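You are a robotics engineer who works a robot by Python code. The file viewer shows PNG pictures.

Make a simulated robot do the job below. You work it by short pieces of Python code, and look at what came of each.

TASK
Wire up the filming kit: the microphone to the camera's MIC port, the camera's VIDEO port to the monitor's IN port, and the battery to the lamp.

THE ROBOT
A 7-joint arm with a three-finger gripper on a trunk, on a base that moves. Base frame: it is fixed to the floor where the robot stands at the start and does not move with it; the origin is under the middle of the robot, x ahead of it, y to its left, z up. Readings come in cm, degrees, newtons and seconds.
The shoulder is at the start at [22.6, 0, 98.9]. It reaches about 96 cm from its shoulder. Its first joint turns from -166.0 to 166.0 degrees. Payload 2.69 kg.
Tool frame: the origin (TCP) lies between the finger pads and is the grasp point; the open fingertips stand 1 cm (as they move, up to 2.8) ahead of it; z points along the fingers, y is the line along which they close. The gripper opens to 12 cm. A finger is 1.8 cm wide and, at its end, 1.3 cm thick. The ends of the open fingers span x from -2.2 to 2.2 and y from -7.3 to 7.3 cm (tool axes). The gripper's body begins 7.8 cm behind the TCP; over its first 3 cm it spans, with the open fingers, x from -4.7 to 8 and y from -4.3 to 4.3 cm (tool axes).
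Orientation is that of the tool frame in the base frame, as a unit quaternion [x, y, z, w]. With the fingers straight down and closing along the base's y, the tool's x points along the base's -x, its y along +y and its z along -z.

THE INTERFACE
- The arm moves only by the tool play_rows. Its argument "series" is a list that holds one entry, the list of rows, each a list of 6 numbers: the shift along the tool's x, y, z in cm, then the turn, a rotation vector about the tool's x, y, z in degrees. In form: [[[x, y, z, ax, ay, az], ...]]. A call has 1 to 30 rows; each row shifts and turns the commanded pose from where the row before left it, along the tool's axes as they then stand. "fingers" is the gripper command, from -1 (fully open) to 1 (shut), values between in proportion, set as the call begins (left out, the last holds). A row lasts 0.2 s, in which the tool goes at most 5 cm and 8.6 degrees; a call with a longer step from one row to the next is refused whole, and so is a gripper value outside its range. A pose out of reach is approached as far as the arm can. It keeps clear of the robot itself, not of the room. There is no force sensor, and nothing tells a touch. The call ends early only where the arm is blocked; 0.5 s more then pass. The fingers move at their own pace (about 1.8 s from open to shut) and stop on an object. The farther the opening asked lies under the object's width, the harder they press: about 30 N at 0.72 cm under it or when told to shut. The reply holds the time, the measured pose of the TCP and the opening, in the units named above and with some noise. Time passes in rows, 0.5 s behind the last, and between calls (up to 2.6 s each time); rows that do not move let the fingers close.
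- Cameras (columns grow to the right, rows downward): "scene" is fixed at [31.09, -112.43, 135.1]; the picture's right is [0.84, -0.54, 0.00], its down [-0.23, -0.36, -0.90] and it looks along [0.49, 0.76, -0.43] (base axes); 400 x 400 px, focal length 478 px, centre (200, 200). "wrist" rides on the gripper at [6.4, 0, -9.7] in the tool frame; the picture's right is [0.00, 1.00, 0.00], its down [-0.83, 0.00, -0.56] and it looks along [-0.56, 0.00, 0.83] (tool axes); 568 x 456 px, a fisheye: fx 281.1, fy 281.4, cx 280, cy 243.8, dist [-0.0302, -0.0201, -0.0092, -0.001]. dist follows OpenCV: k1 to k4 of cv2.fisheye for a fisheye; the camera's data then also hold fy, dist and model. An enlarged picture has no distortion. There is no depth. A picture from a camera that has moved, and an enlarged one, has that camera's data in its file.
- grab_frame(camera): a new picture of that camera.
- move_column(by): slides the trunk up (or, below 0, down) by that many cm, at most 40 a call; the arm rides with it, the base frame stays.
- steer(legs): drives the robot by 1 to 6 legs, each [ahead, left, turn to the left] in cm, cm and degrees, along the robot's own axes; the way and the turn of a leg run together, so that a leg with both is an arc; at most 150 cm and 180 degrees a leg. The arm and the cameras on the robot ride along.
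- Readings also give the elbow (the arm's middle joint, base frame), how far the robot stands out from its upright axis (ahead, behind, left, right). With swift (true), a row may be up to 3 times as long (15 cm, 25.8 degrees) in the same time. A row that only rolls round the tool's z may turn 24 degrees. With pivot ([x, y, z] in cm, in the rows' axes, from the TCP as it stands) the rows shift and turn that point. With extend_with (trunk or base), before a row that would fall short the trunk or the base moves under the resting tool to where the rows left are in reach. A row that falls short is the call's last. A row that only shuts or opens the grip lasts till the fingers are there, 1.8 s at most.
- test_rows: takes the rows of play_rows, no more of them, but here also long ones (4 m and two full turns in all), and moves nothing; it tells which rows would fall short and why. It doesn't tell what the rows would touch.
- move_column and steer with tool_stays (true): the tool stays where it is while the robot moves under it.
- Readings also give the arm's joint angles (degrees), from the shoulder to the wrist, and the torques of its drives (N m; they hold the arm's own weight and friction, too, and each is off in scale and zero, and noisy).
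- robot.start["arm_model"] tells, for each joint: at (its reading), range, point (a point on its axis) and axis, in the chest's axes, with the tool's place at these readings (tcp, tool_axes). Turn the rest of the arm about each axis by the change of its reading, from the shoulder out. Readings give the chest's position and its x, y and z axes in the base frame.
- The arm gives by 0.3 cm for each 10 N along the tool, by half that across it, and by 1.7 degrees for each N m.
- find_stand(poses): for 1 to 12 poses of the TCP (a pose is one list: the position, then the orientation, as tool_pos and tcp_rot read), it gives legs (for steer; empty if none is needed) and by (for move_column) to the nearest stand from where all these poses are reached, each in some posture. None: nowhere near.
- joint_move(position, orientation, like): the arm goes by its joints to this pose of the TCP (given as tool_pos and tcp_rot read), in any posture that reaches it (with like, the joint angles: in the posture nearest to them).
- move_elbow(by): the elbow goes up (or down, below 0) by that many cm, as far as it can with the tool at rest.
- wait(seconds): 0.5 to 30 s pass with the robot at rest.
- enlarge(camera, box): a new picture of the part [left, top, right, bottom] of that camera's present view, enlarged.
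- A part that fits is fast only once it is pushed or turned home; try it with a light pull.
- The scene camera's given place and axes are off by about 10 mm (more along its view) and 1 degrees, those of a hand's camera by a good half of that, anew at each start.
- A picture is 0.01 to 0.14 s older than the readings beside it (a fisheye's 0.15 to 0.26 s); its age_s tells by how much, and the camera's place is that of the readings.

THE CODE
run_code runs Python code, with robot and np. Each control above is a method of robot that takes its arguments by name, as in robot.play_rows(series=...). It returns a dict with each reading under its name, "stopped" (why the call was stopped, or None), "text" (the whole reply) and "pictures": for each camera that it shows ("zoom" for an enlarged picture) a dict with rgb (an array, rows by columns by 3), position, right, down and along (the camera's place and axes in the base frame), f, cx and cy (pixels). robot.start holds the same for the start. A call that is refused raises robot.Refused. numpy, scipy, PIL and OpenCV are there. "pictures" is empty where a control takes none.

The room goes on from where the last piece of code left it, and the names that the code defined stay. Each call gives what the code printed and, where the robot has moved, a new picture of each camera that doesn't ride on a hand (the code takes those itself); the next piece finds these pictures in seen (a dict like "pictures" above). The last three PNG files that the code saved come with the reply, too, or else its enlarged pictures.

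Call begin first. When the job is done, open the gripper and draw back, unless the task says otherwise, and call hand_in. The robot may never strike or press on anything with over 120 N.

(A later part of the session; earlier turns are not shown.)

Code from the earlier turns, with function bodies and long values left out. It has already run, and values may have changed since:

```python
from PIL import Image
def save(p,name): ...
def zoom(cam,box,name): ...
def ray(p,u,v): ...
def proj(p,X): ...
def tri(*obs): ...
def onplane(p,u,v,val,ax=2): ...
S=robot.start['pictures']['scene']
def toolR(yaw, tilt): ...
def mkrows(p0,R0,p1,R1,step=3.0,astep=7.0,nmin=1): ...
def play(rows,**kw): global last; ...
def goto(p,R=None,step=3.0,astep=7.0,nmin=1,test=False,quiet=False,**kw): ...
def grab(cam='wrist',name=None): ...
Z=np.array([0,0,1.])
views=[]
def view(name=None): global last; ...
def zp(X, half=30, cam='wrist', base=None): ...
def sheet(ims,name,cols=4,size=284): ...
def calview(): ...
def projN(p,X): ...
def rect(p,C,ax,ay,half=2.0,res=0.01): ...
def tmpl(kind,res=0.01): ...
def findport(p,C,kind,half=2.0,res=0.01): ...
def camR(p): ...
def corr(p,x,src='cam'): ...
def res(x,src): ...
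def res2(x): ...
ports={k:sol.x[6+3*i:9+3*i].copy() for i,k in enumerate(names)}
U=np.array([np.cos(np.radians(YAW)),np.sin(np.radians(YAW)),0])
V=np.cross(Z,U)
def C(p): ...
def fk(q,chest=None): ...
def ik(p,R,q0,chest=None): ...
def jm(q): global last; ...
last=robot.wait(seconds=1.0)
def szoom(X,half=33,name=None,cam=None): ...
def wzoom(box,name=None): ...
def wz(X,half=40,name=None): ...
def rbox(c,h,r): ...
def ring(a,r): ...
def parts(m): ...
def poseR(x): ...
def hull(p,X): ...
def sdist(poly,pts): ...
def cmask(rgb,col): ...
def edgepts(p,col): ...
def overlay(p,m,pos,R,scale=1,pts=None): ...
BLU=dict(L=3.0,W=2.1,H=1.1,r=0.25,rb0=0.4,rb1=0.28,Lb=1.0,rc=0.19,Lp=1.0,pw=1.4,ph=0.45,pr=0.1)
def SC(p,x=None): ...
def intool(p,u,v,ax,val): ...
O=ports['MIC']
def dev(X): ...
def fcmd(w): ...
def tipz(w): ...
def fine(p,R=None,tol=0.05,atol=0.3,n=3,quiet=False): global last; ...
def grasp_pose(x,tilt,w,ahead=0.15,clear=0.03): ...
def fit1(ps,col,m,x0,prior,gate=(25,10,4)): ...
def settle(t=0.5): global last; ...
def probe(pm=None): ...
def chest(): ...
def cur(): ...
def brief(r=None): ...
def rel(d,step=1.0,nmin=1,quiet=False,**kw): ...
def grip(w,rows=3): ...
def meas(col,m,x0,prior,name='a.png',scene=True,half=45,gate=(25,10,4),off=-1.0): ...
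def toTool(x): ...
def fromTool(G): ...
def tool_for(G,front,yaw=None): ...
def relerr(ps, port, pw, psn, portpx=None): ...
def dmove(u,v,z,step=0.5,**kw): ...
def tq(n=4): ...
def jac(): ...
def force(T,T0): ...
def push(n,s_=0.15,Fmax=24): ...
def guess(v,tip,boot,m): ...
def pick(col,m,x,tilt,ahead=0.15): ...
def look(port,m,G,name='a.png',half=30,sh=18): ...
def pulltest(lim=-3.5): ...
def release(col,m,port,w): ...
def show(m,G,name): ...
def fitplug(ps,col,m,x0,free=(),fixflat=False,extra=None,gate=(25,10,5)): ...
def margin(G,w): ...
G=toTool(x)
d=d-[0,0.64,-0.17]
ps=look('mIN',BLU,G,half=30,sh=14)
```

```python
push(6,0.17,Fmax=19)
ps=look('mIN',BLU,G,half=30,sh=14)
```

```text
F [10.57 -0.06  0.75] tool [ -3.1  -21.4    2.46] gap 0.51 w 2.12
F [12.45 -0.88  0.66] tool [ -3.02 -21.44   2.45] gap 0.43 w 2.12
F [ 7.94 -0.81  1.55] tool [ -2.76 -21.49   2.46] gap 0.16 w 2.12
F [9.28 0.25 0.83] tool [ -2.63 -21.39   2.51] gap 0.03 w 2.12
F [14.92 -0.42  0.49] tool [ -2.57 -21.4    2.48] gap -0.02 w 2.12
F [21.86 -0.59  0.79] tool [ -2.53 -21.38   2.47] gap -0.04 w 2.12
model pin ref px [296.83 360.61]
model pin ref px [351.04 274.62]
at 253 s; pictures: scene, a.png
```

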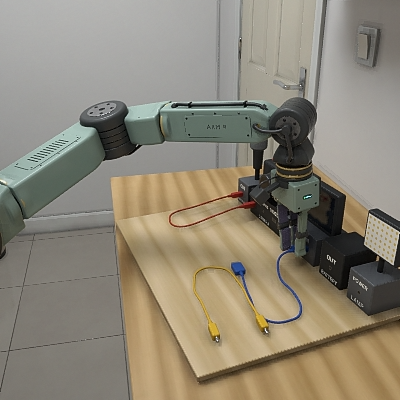

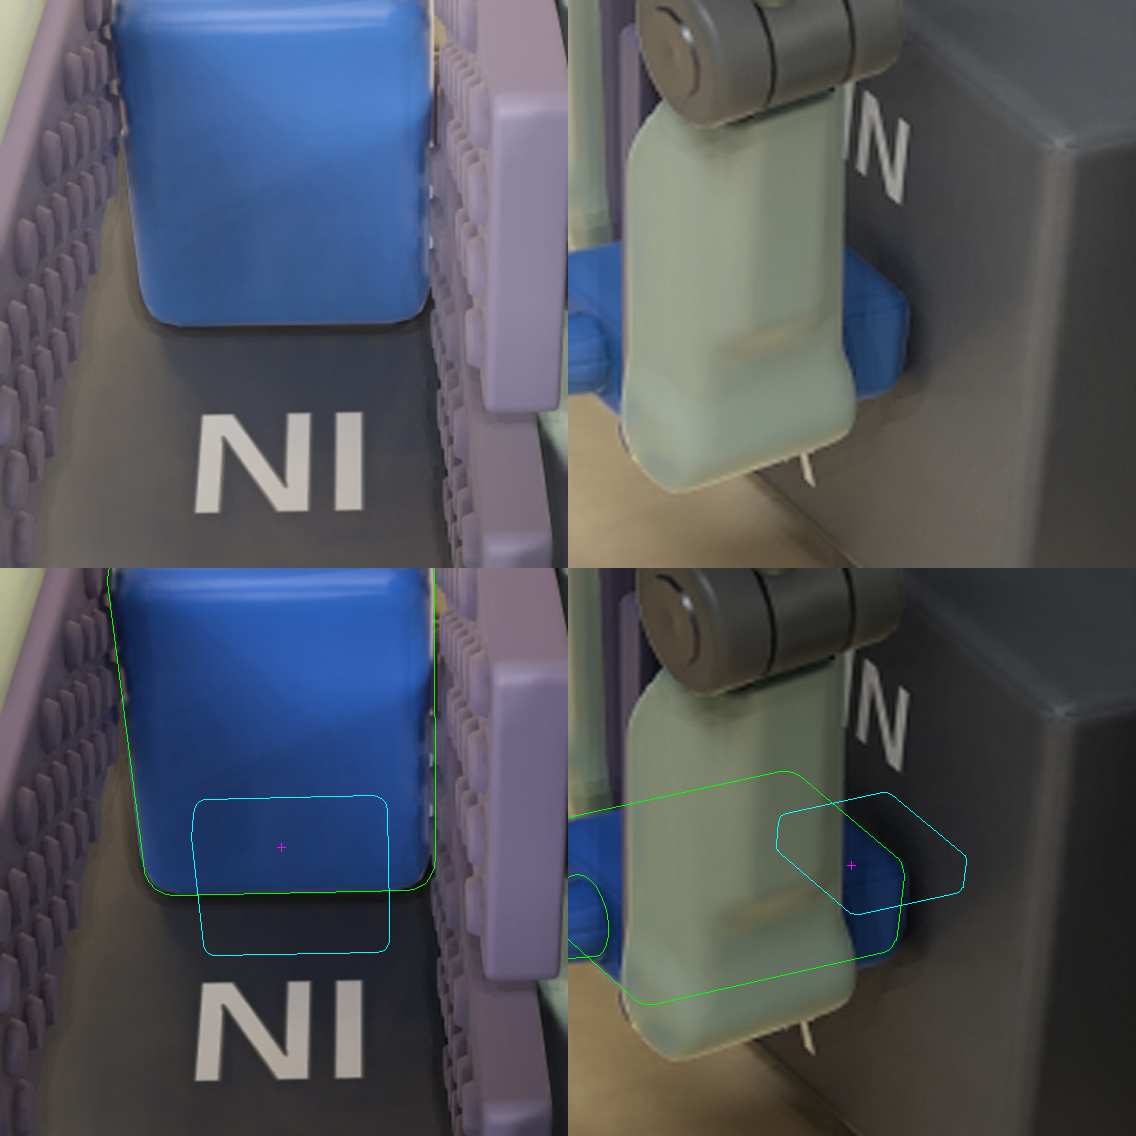

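```python
pulltest();release('blue',BLU,'mIN',3.3)
goto([82,-52,95],toolR(10,0),fingers=-1);view('w.png')
```

```text
F [ 8.42 -0.21  1.19] gap -0.02
F [ 7.82 -0.15  1.16] gap -0.02
F [ 0.61 -0.21  1.24] gap 0.02
F [-2.04  0.76  0.29] gap 0.04
F [-3.39  1.24  0.98] gap 0.04
F [-6.29  0.68  0.36] gap 0.08
reseat [14.02 -0.51 -0.1 ] gap 0.03
[ 7.01 -0.15 -0.35]
t 269.5 pos [ 87.09 -54.89  93.1 ] (read [87.09, -54.84, 93.21] ) yaw -11.3 tilt 7.6 roll 0.2 w 3.34 q [-42.5, 107.1, 81.0, 88.2, -101.2, -94.2, -47.7] stop None
plug [ 91.19 -55.8   86.35 -10.88   0.93   0.54] rms 1.03 in tool [-3.27 -0.13  7.25]
plug vs port [-0.    0.02 -0.01]
t 270.8 pos [ 81.88 -51.99  95.09] (read [81.85, -51.93, 95.07] ) yaw 10.0 tilt -0.1 roll -0.1 w 11.44 q [-47.5, 109.8, 78.9, 92.3, -110.7, -99.5, -69.7] stop None
at 271 s; pictures: scene, a.png, w.png
```

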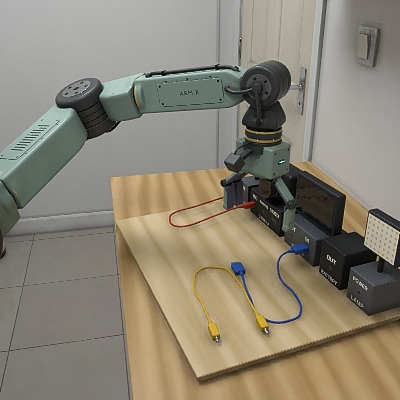

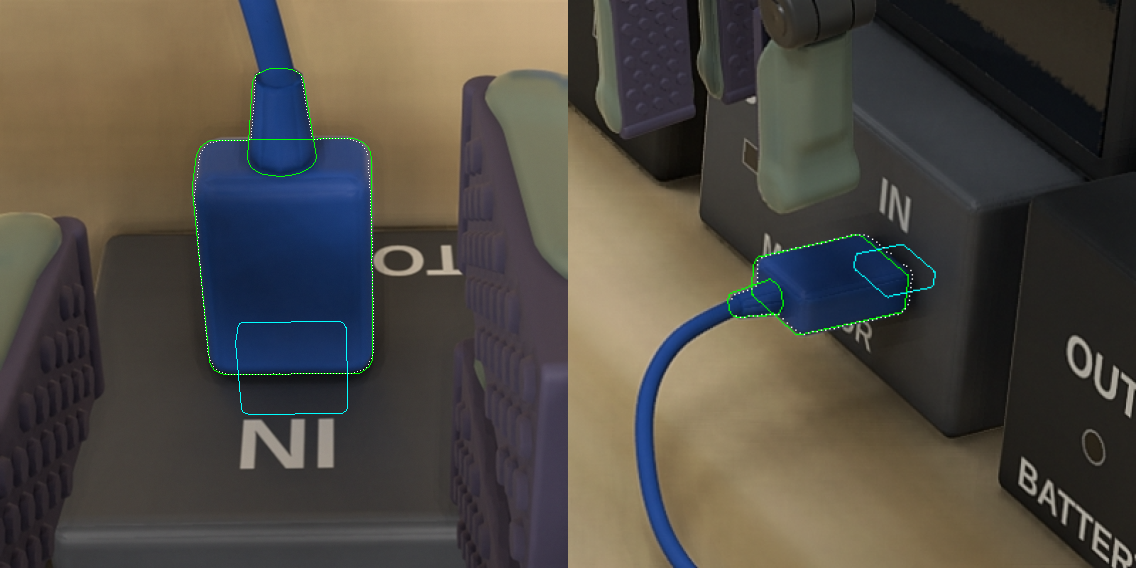

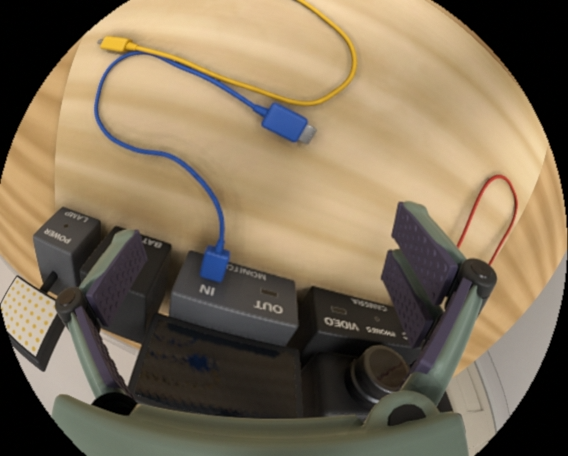

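```python
x0=guess(views[-1],(313,135),(254,107),BLU);print(x0)
x,_=meas('blue',BLU,x0,[1,1,0.003,5,0.003,0.003],'a.png',half=60)
p=C(wzoom([80,0,380,200]))
Image.fromarray(rect(p,np.array([76,-58,83.7]),np.array([0,-1.,0]),np.array([-1.,0,0]),13,0.025)).save('b.png')
```

```text
[ 78.13 -50.13  83.98  73.     0.     0.  ]
plug [ 78.31 -50.13  83.98  70.92   0.    -0.  ] rms 1.10 in tool [ 3.18  2.43 11.08]
at 271 s; pictures: a.png, b.png
```

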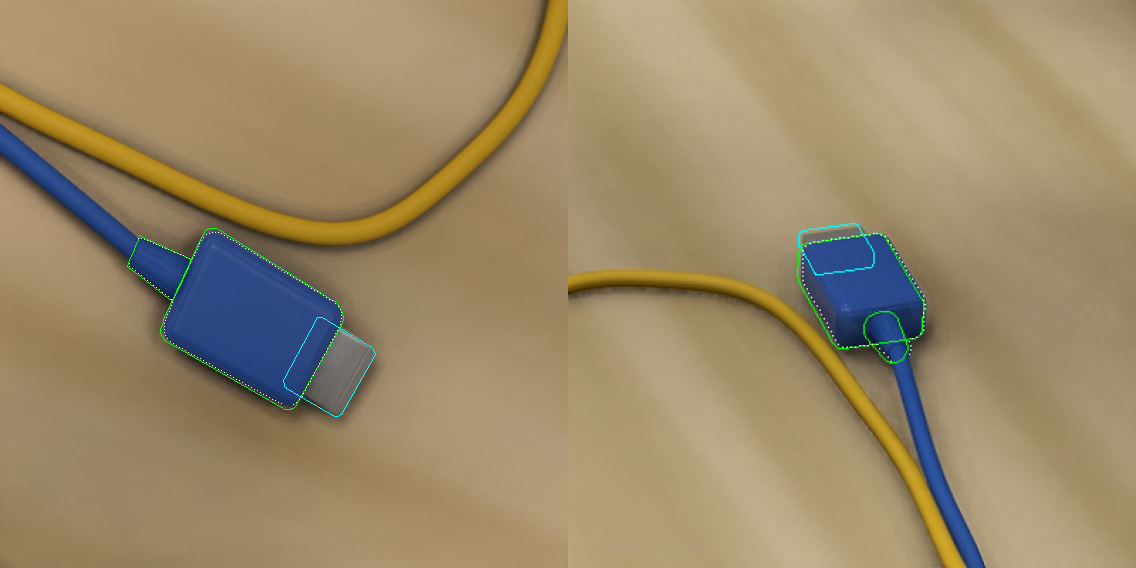

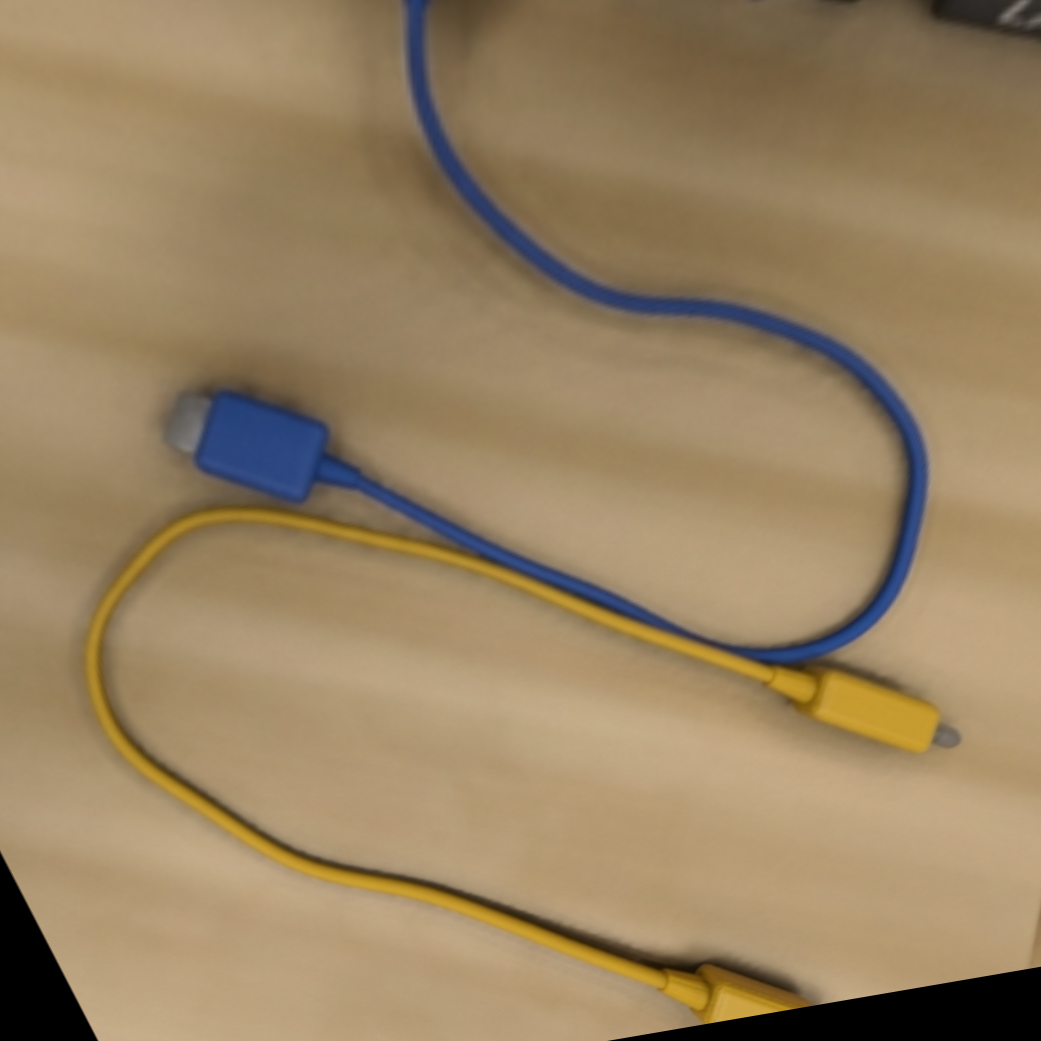

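```python
a=poseR(x).apply([1,0,0]);gp=x[:3]-1.5*a;gp[2]=83.5+0.48+tipz(2.7);gR=toolR(x[3],0)
goto(gp+[0,0,6],gR,fingers=fcmd(2.9));goto(gp+[0,0,1.5],gR,step=1.5);settle()
x,_=meas('blue',BLU,x,[1,1,0.003,5,0.003,0.003],None,half=50,scene=False)
a=poseR(x).apply([1,0,0]);gp=x[:3]-1.5*a;gp[2]=83.5+0.46+tipz(2.7)
goto(gp,None,step=0.4);grip(2.3,4);grip(0,5);settle();brief()
x,_=meas('blue',BLU,x,[1,1,0.003,5,0.003,0.003],'a.png',half=50,scene=False);G=toTool(x)
rel([0.8,0.8,1.5],step=0.5);settle();show(BLU,G,'b.png');view('w.png')
```

```text
t 273.7 pos [ 77.96 -51.64  92.83] (read [77.98, -51.63, 92.77] ) yaw 71.0 tilt 0.4 roll -0.2 w 2.91 q [-52.4, 110.3, 79.0, 102.9, -112.0, -95.7, -135.8] stop None
t 274.9 pos [ 77.95 -51.49  88.12] (read [77.97, -51.5, 88.11] ) yaw 71.1 tilt -0.0 roll -0.0 w 2.91 q [-52.9, 106.4, 82.5, 106.1, -107.9, -92.4, -137.0] stop None
plug [ 78.45 -50.16  83.97  71.83  -0.     0.  ] rms 1.34 in tool [-1.5  -0.04  4.18]
t 276.5 pos [ 77.89 -51.55  86.71] (read [77.73, -51.59, 86.78] ) yaw 71.0 tilt -0.1 roll -0.0 w 2.91 q [-52.9, 105.2, 83.6, 106.9, -106.5, -91.4, -137.4] stop None
t 279.7 pos [ 77.89 -51.55  86.71] (read [77.72, -51.59, 86.77] ) yaw 71.0 tilt -0.1 roll -0.0 w 2.1 q [-52.9, 105.2, 83.6, 106.9, -106.5, -91.4, -137.4] stop None
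plug [ 78.44 -50.17  83.97  70.91  -0.    -0.  ] rms 1.26 in tool [-1.49 -0.07  2.74]
t 280.9 pos [ 78.55 -50.76  88.12] (read [78.64, -50.76, 88.11] ) yaw 71.0 tilt -0.1 roll 0.0 w 2.1 q [-53.5, 106.3, 82.7, 105.2, -107.8, -92.4, -135.4] stop None
at 282 s; pictures: scene, a.png, b.png, w.png
```

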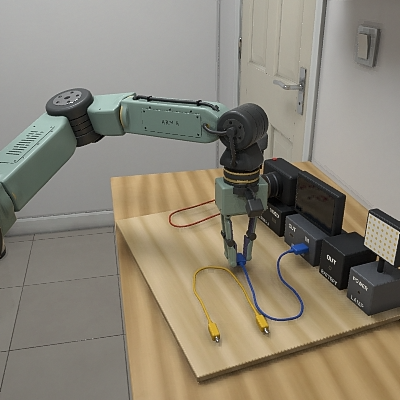

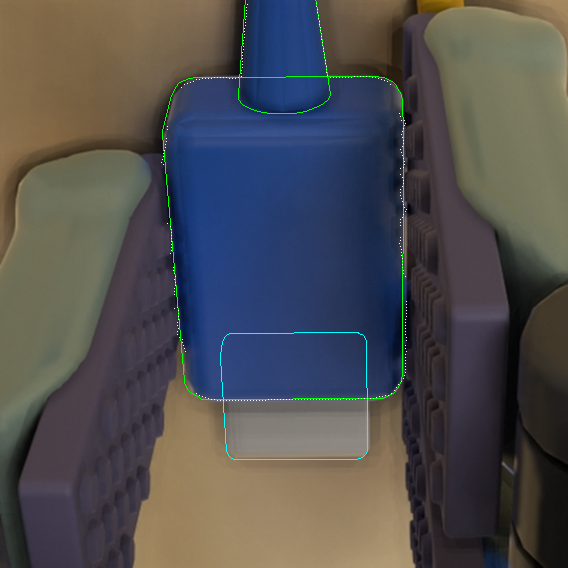

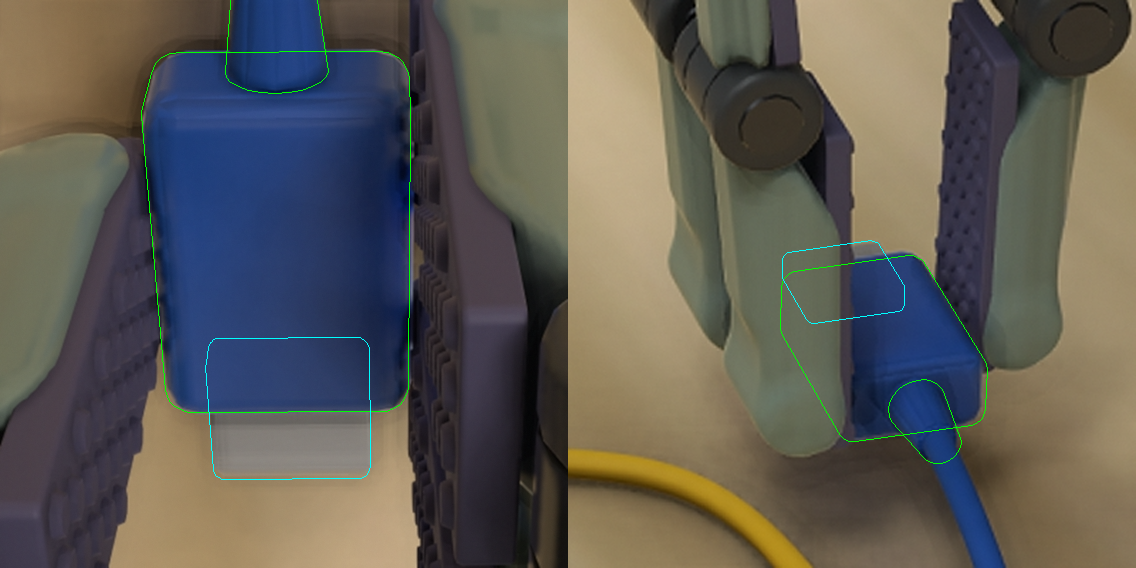

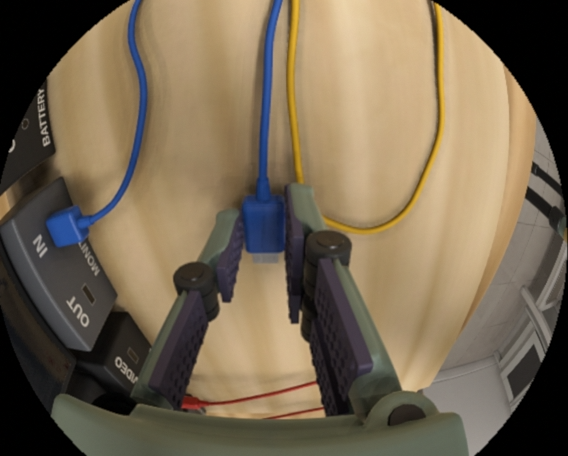

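```python
tgt=O-10*U-6.5*V;tgt[2]=85.3
p,R=tool_for(G,tgt,yaw=45);goto(p,R,step=1.0,astep=4)
rel([0,0,86.72-cur()[0][2]],step=0.4);grip(3.3,4);rel([0,0,2.5]);settle()
x=fromTool(G);x[2]=83.98;x[4:]=0
x,_=meas('blue',BLU,x,[1,1,0.003,5,0.003,0.003],'a.png',half=50,scene=False);view('w.png')
```

```text
t 284.7 pos [ 83.25 -40.42  87.88] (read [83.25, -40.44, 87.86] ) yaw 45.2 tilt -0.4 roll -0.1 w 2.1 q [-61.4, 101.8, 81.5, 97.5, -103.2, -96.6, -94.3] stop None
t 285.7 pos [ 83.14 -40.38  86.92] (read [83.12, -40.33, 87.14] ) yaw 45.1 tilt -0.4 roll 0.1 w 2.1 q [-61.5, 100.9, 82.3, 98.2, -102.3, -96.0, -94.5] stop None
t 288.0 pos [ 83.17 -40.28  89.46] (read [83.26, -40.28, 89.41] ) yaw 45.2 tilt -0.3 roll 0.0 w 3.3 q [-61.3, 102.3, 80.0, 96.9, -103.8, -98.2, -94.1] stop None
plug [ 84.25 -39.33  83.97  45.68  -0.     0.  ] rms 1.10 in tool [-1.44 -0.12  5.41]
at 289 s; pictures: scene, a.png, w.png
```

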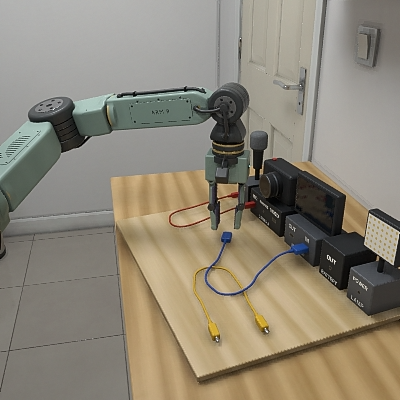

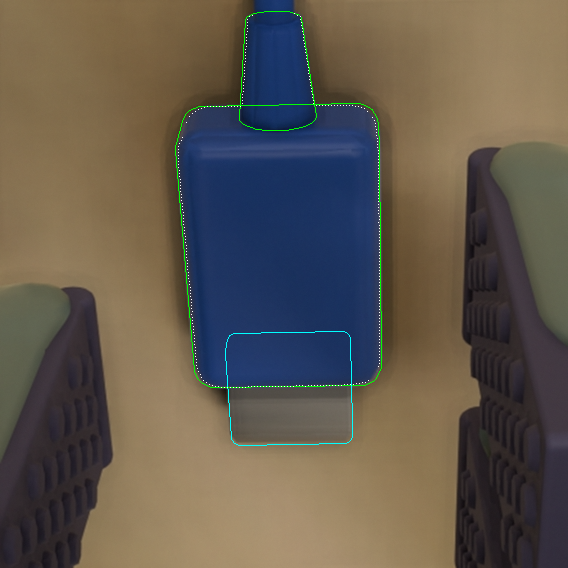

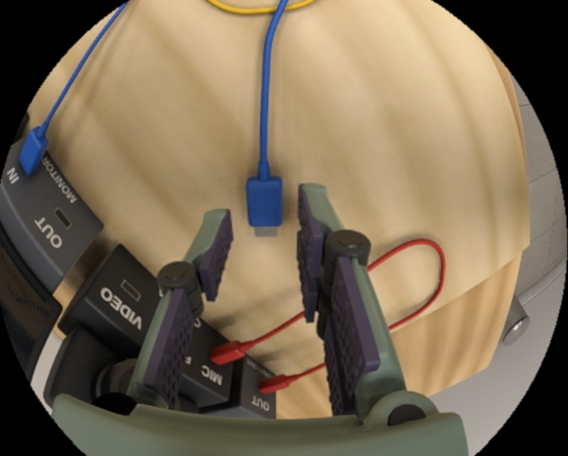

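```python
BLU.update(L=2.94,W=2.04,H=1.06);BOARD=83.46
gp,gR=grasp_pose(x,10.5,2.6,0.25)
goto(gp+[0,0,1.2],gR,fingers=fcmd(2.6),step=1.0,astep=4);settle()
x,_=meas('blue',BLU,x,[1,1,0.003,5,0.003,0.003],None,half=50,scene=False)
gp,gR=grasp_pose(x,10.5,2.3,0.25,clear=0.05);goto(gp+[0,0,0.25],gR,step=0.4);grip(2.3,4);print(tq(2))
x,_=meas('blue',BLU,x,[1,1,0.003,5,0.003,0.003],None,half=50,scene=False);print('margin',margin(toTool(x),2.09))
gp,gR=grasp_pose(x,10.5,2.1,0.25,clear=0.05);print(gp-cur()[0]);rel(gp-cur()[0]);print(tq(2))
x,_=meas('blue',BLU,x,[1,1,0.003,5,0.003,0.003],'a.png',half=50,scene=True);print('margin',margin(toTool(x),2.09))
szoom([75,-56,83.6],45,'b.png',cam=SC(S));
```

```text
t 290.0 pos [ 82.3  -41.41  87.87] (read [82.3, -41.38, 87.75] ) yaw 45.2 tilt 10.7 roll 0.0 w 2.61 q [-61.3, 105.5, 83.1, 106.2, -96.4, -94.4, -102.0] stop None
plug [ 84.31 -39.32  83.97  45.53  -0.     0.  ] rms 1.13 in tool [-2.17  0.06  4.39]
t 291.5 pos [ 82.29 -41.45  86.64] (read [82.3, -41.47, 86.53] ) yaw 45.7 tilt 10.5 roll 0.1 w 2.64 q [-61.2, 104.6, 84.1, 106.7, -95.4, -93.8, -102.9] stop None
[ 2.25 15.   -8.88 -1.33  0.32 -0.13  0.27]
plug [ 84.22 -39.46  83.97  45.53  -0.     0.  ] rms 1.18 in tool [-2.33  0.    3.06]
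margin 0.2058314824380938
[-0.04 -0.03 -0.05]
t 293.9 pos [ 82.16 -41.37  86.53] (read [82.23, -41.34, 86.54] ) yaw 45.7 tilt 10.5 roll 0.1 w 2.33 q [-61.4, 104.5, 84.1, 107.0, -95.4, -93.8, -103.0] stop None
[ 2.34 15.45 -8.77 -0.89  0.24 -0.14  0.32]
plug [ 84.27 -39.36  83.97  45.72  -0.     0.  ] rms 1.12 in tool [-2.34 -0.1   3.05]
margin 0.21160769509328414
at 295 s; pictures: scene, a.png, b.png
```

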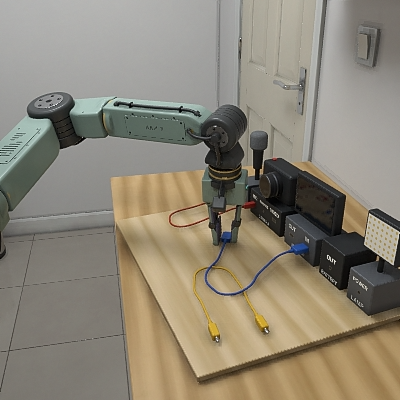

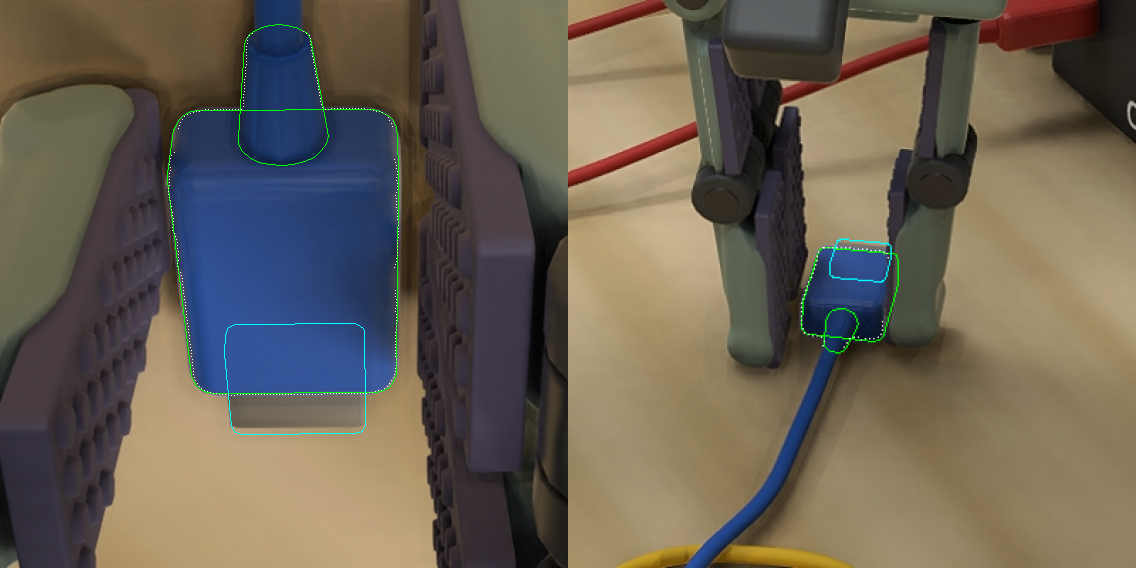

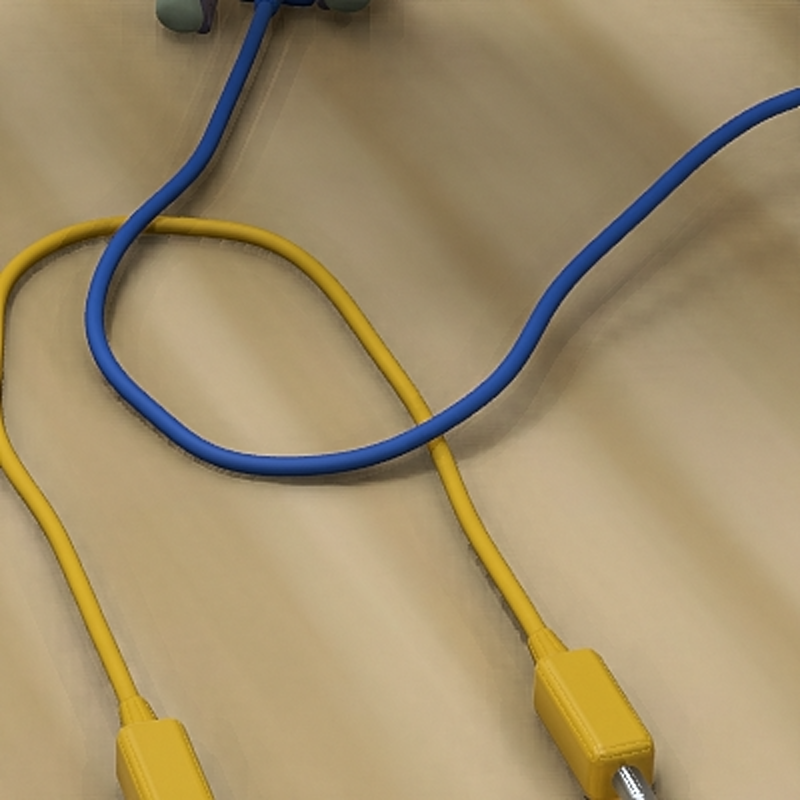

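```python
dmove(0,0,-0.07);grip(0,6);settle();brief();print(last['joint torques'])
x,_=meas('blue',BLU,x,[1,1,0.003,5,0.003,0.003],None,half=50,scene=False);G=toTool(x);print('margin',margin(G,2.09))
rel([0,0,2.8],step=0.7);settle();show(BLU,G,'b.png')
p,R=tool_for(G,ports['VID']-6*U+0.3*Z)
goto(p,R,step=1.0,astep=4)
p,R=tool_for(G,ports['VID']-2.7*U);goto(p,R,step=0.6);fine(p,R,tol=0.12);settle();view('w.png')
ps=look('VID',BLU,G,half=45,sh=22)
```

```text
t 297.5 pos [ 82.21 -41.34  86.55] (read [82.24, -41.34, 86.54] ) yaw 45.8 tilt 10.5 roll 0.1 w 2.12 q [-61.4, 104.5, 84.1, 106.9, -95.4, -93.8, -103.0] stop None
[2.48, 15.08, -9.08, -0.82, 0.34, -0.07, 0.24]
plug [ 84.23 -39.32  83.97  45.75  -0.     0.  ] rms 1.22 in tool [-2.35 -0.05  3.05]
margin 0.21911847758369696
t 298.7 pos [ 82.11 -41.45  89.3 ] (read [82.02, -41.35, 89.28] ) yaw 45.7 tilt 10.5 roll 0.1 w 2.12 q [-61.3, 106.6, 81.8, 105.6, -97.9, -95.5, -102.1] stop None
t 302.6 pos [ 84.92 -41.69  89.47] (read [84.93, -41.74, 89.53] ) yaw -10.7 tilt 10.4 roll -0.1 w 2.12 q [-63.1, 100.5, 77.7, 102.5, -96.2, -91.7, -41.5] stop None
t 304.5 pos [ 88.06 -42.51  88.84] (read [87.97, -42.46, 88.87] ) yaw -11.1 tilt 11.0 roll 0.2 w 2.12 q [-58.8, 99.7, 79.1, 96.4, -93.9, -91.2, -38.9] stop None
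t 306.3 pos [ 88.1  -42.42  88.94] (read [88.11, -42.48, 88.98] ) yaw -10.6 tilt 10.4 roll -0.2 w 2.12 q [-58.7, 99.6, 78.9, 95.8, -94.3, -91.7, -39.0] stop None
model pin ref px [287.72 231.98]
model pin ref px [256.09 287.11]
at 307 s; pictures: scene, b.png, w.png, a.png
```

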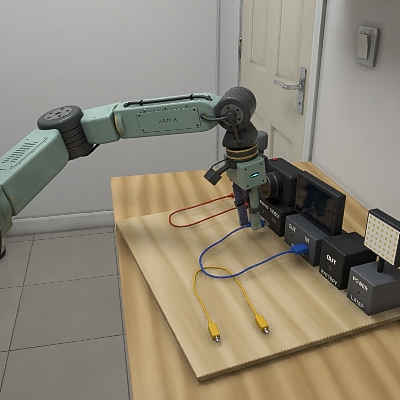

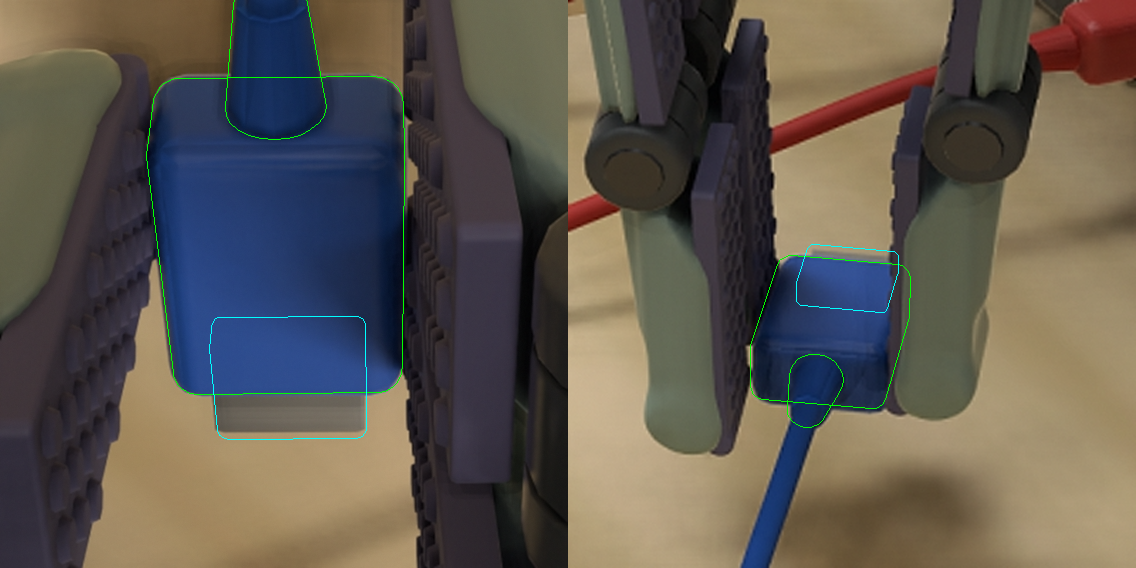

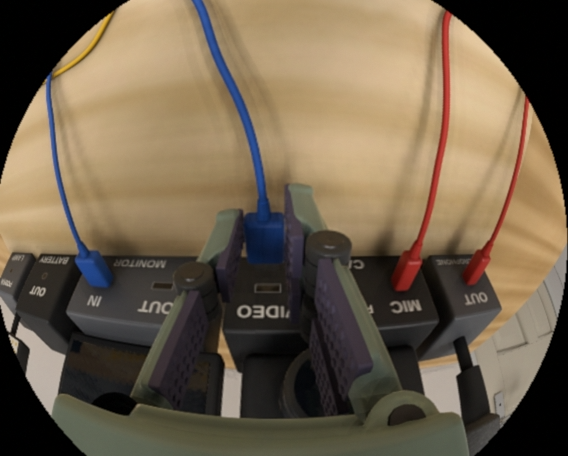

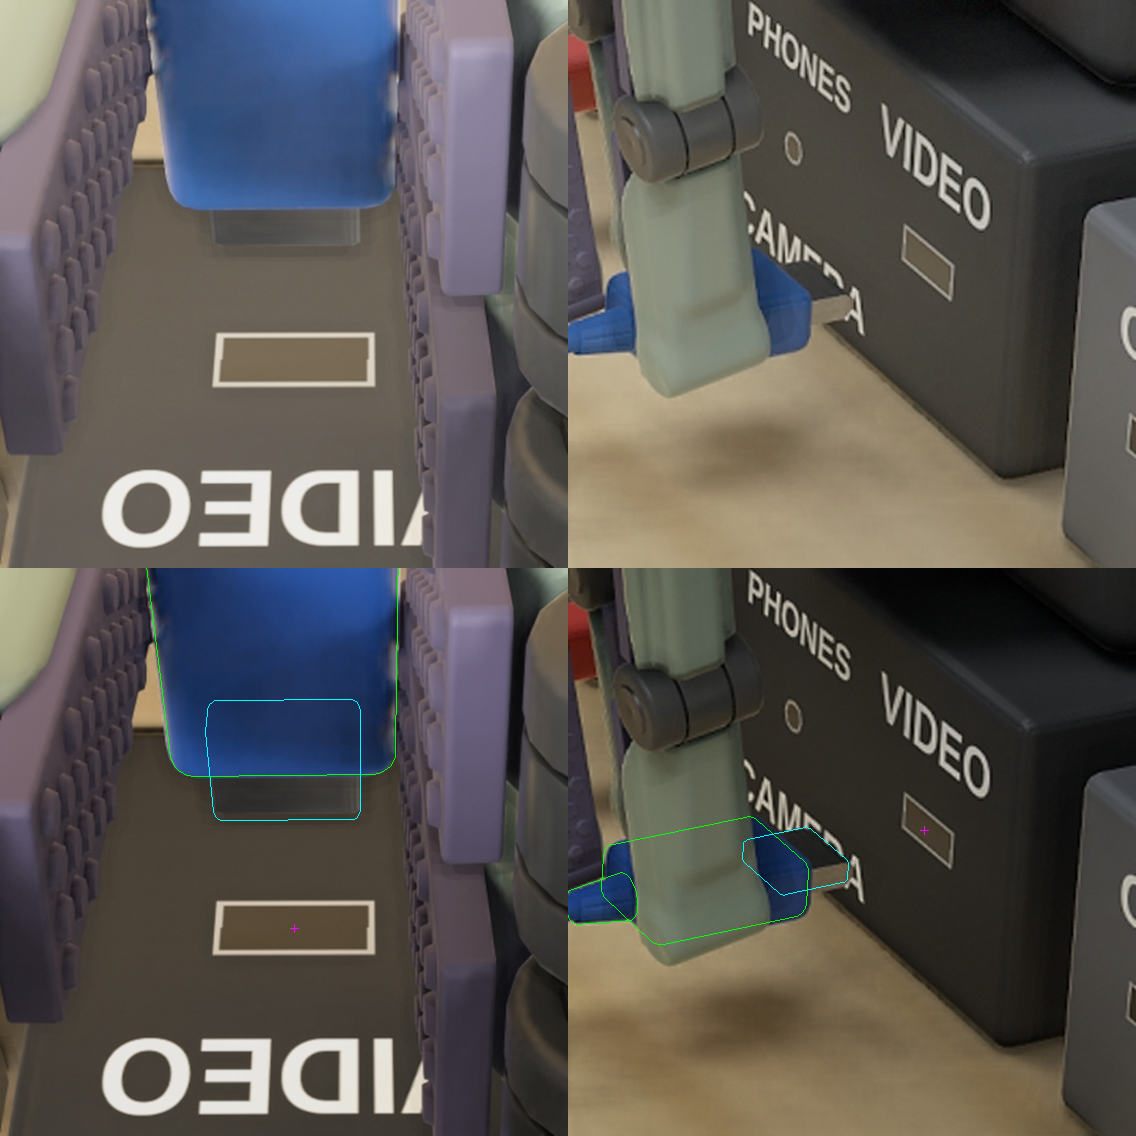

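```python
d=relerr(ps,'VID',(219,246),(284,296));d=d-[0,0.64,-0.17];print(d)
dmove(d[0]-0.35,d[1],d[2],step=0.4);settle();brief()
ps=look('VID',BLU,G,half=30,sh=14)
```

```text
port px [293.92 359.24] [359.26 262.05] scores 0.83 0.81
port - pin (u,v,z) [ 1.83  0.67 -0.05] miss 0.03 0.022 port vs map [ 0.06  0.   -0.03] pin in tool [-3.28 -0.71  3.13]
[1.83 0.03 0.12]
t 308.9 pos [ 89.56 -42.63  89.  ] (read [89.57, -42.6, 89.05] ) yaw -10.5 tilt 10.4 roll -0.2 w 2.12 q [-56.8, 100.2, 79.9, 92.3, -94.5, -91.2, -37.5] stop None
model pin ref px [292.93 302.51]
model pin ref px [299.58 270.74]
at 309 s; pictures: scene, a.png
```

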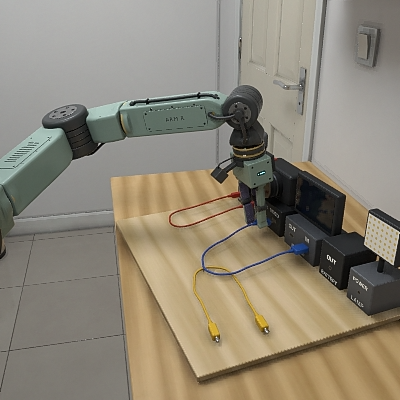

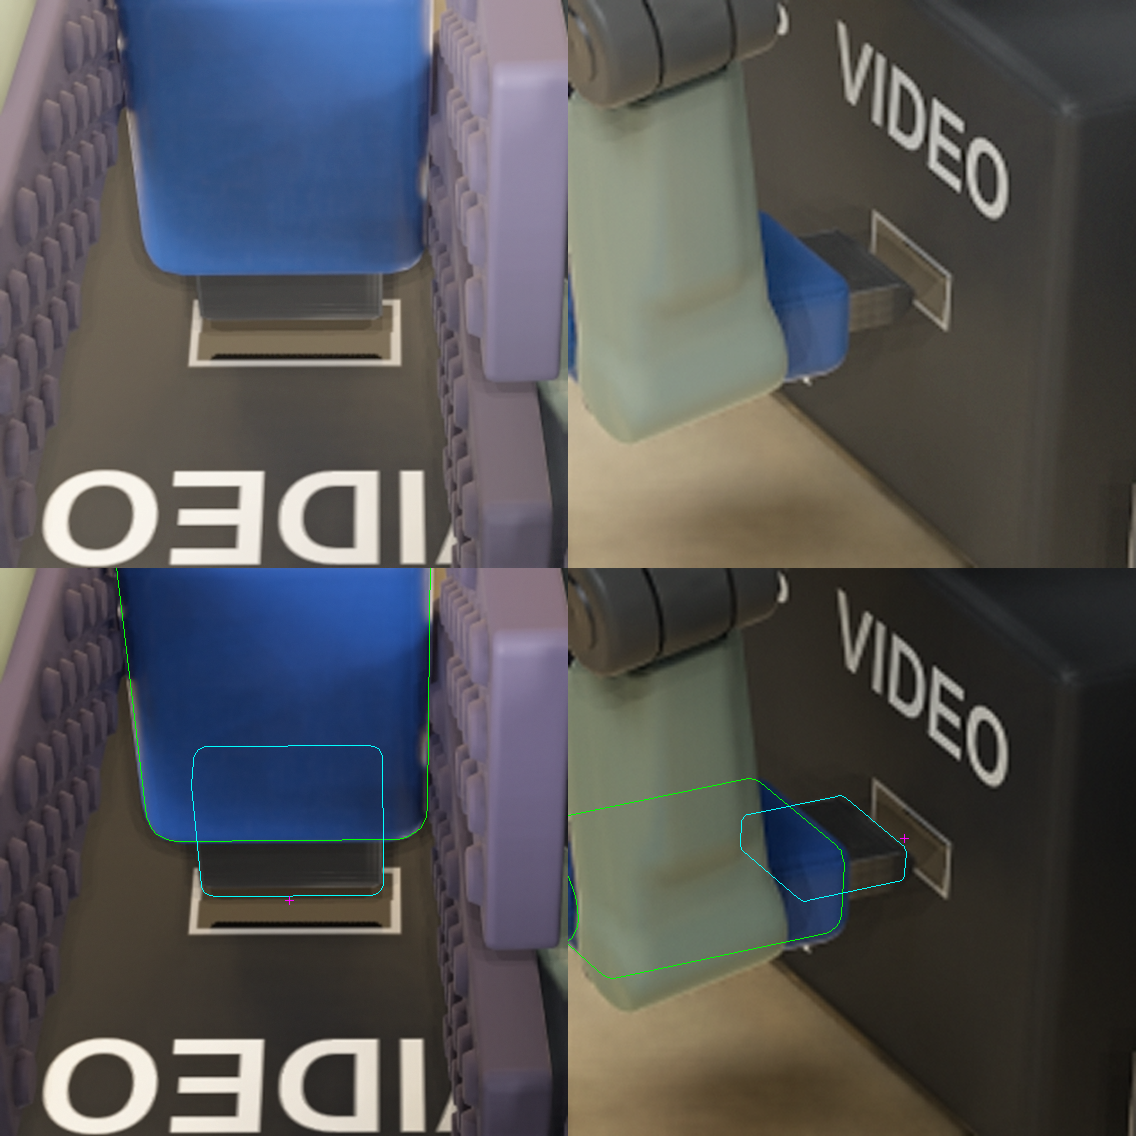

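```python
d=relerr(ps,'VID',(206,320),(345,289),portpx=((295,333),(344,271)));d=d-[0,0.64,-0.17];print(d)
dmove(d[0]-0.1,d[1],d[2],step=0.15);T0=tq(2);brief()
ps=look('VID',BLU,G,half=30,sh=14)
```

```text
port - pin (u,v,z) [ 0.39  0.67 -0.19] miss 0.014 0.018 port vs map [ 0.12  0.04 -0.07] pin in tool [-3.29 -0.72  3.17]
[ 0.39  0.03 -0.02]
t 310.7 pos [ 89.84 -42.69  88.95] (read [89.89, -42.68, 89.05] ) yaw -10.6 tilt 10.4 roll -0.1 w 2.12 q [-56.4, 100.1, 80.0, 91.7, -94.3, -91.2, -37.2] stop None
model pin ref px [292.93 310.51]
model pin ref px [303.05 270.63]
at 311 s; pictures: scene, a.png
```

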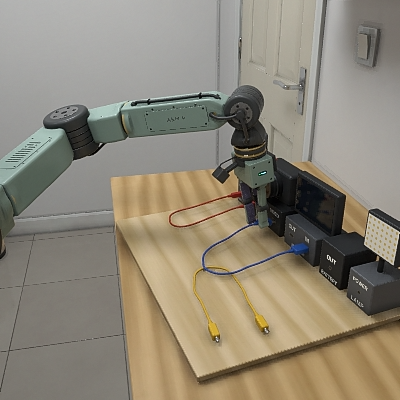

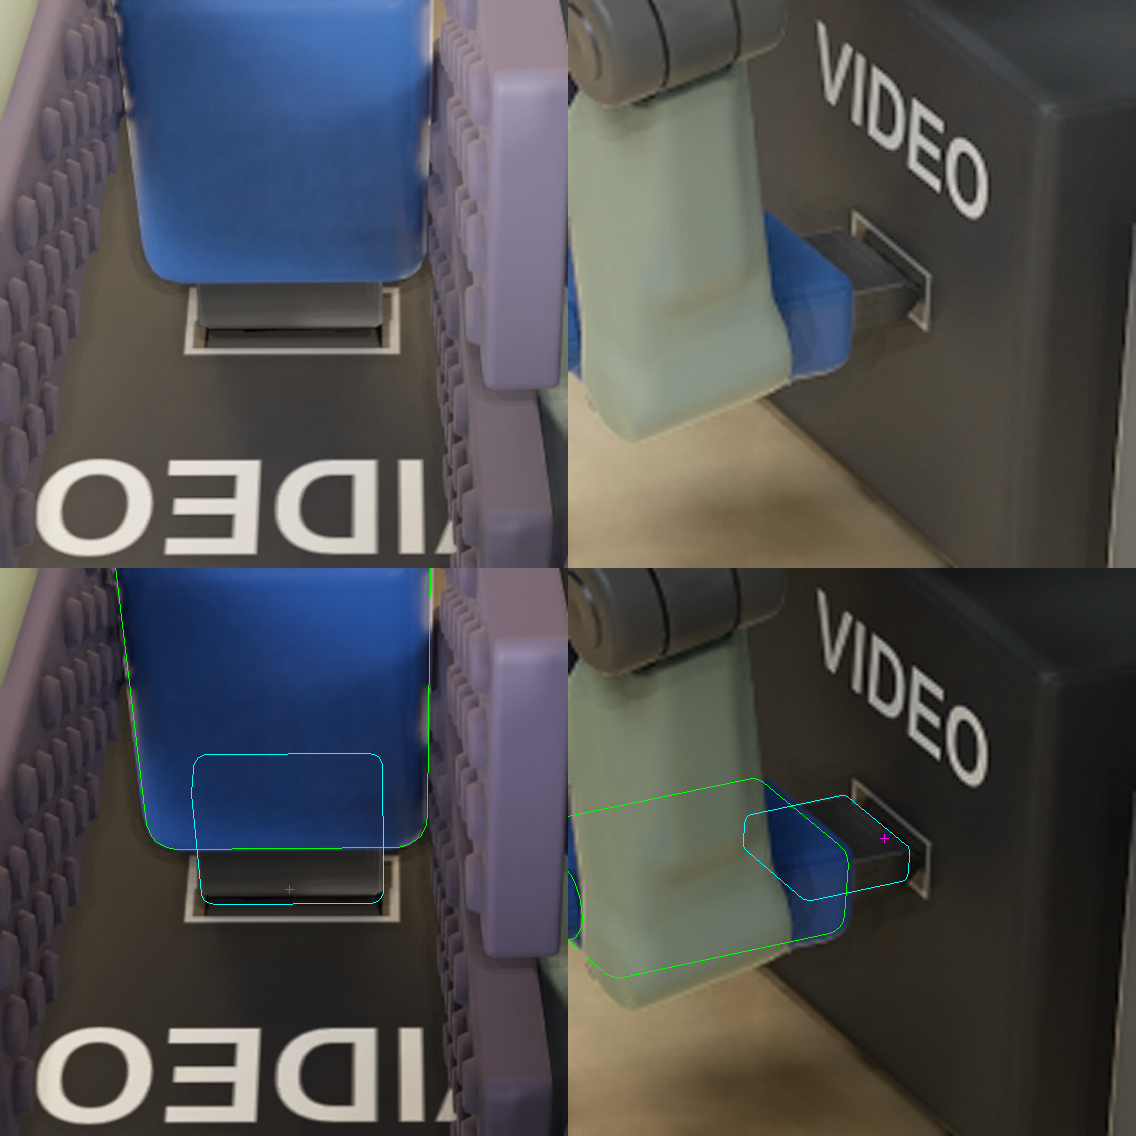

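```python
dmove(0,0,0.02);push(4,0.18,Fmax=11)
ps=look('VID',BLU,G,half=30,sh=14)
```

```text
F [ 1.92 -0.73 -0.16] tool [-3.66 -8.81  2.62] gap 0.81 w 2.12
F [5.21 0.12 0.18] tool [-3.49 -8.8   2.62] gap 0.64 w 2.12
F [ 6.81  0.36 -1.02] tool [-3.44 -8.82  2.57] gap 0.59 w 2.12
F [ 9.27 -0.85 -1.88] tool [-3.29 -8.82  2.61] gap 0.45 w 2.12
model pin ref px [292.93 333.61]
model pin ref px [320.8  283.51]
at 318 s; pictures: scene, a.png
```

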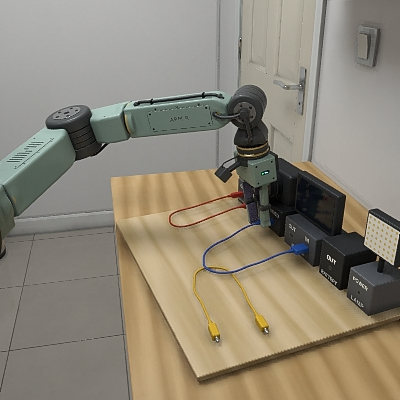

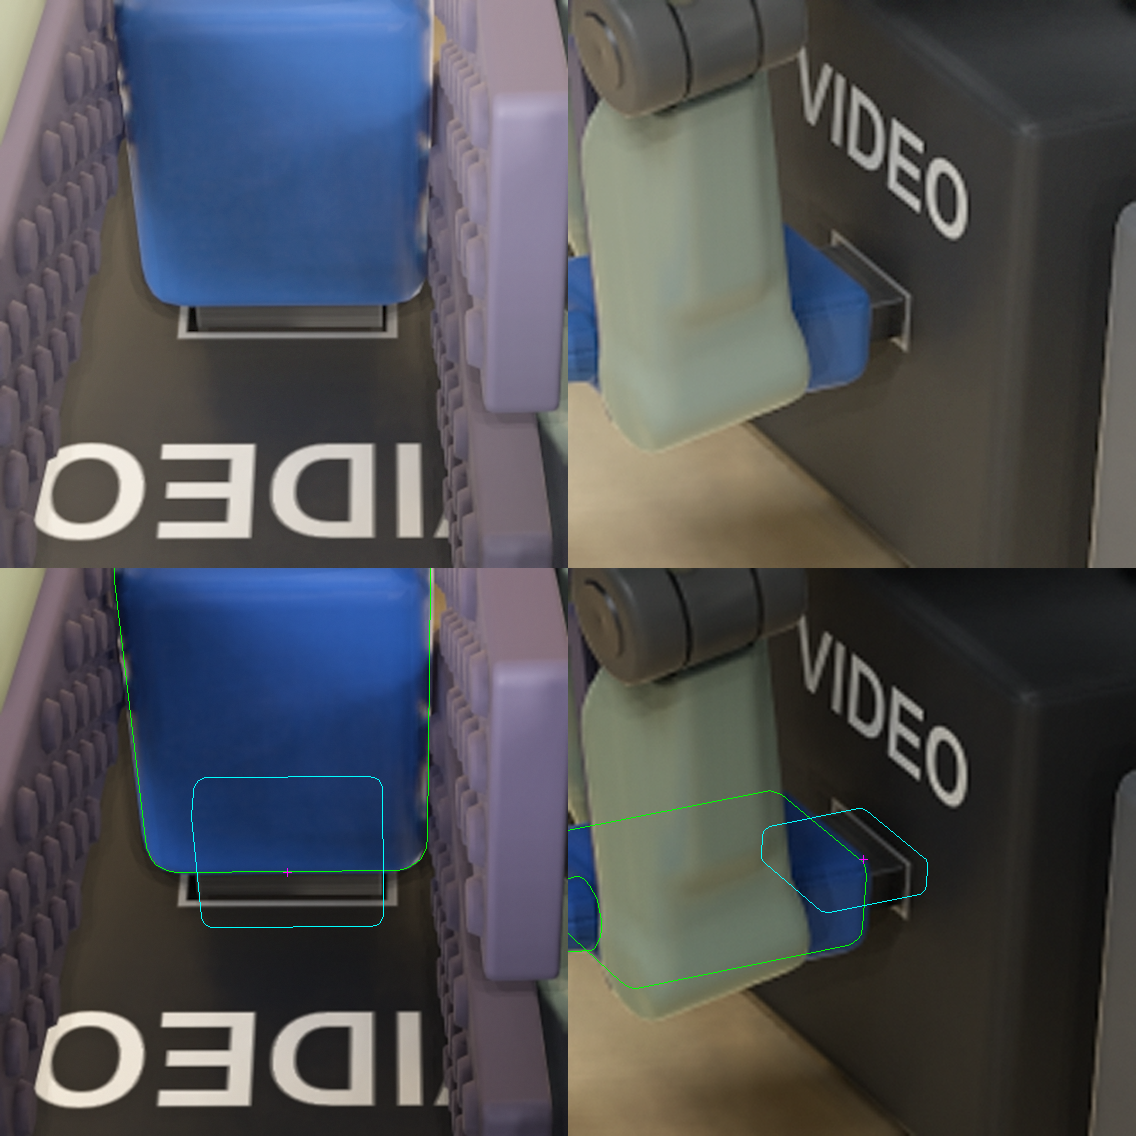

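```python
push(6,0.16,Fmax=16)
ps=look('VID',BLU,G,half=30,sh=14)
szoom(ports['VID']+[-1,1,5],35,'b.png',cam=SC(S));
```

```text
F [11.45  1.23 -1.42] tool [-3.19 -8.82  2.64] gap 0.36 w 2.12
F [ 9.96  0.42 -1.43] tool [-3.02 -8.76  2.62] gap 0.19 w 2.12
F [ 9.71  0.82 -1.55] tool [-2.86 -8.87  2.65] gap 0.02 w 2.12
F [15.2   1.06 -1.38] tool [-2.74 -8.83  2.56] gap -0.08 w 2.12
F [18.59  0.08  0.12] tool [-2.73 -8.83  2.64] gap -0.08 w 2.12
model pin ref px [292.33 356.61]
model pin ref px [344.57 276.34]
at 326 s; pictures: scene, a.png, b.png
```

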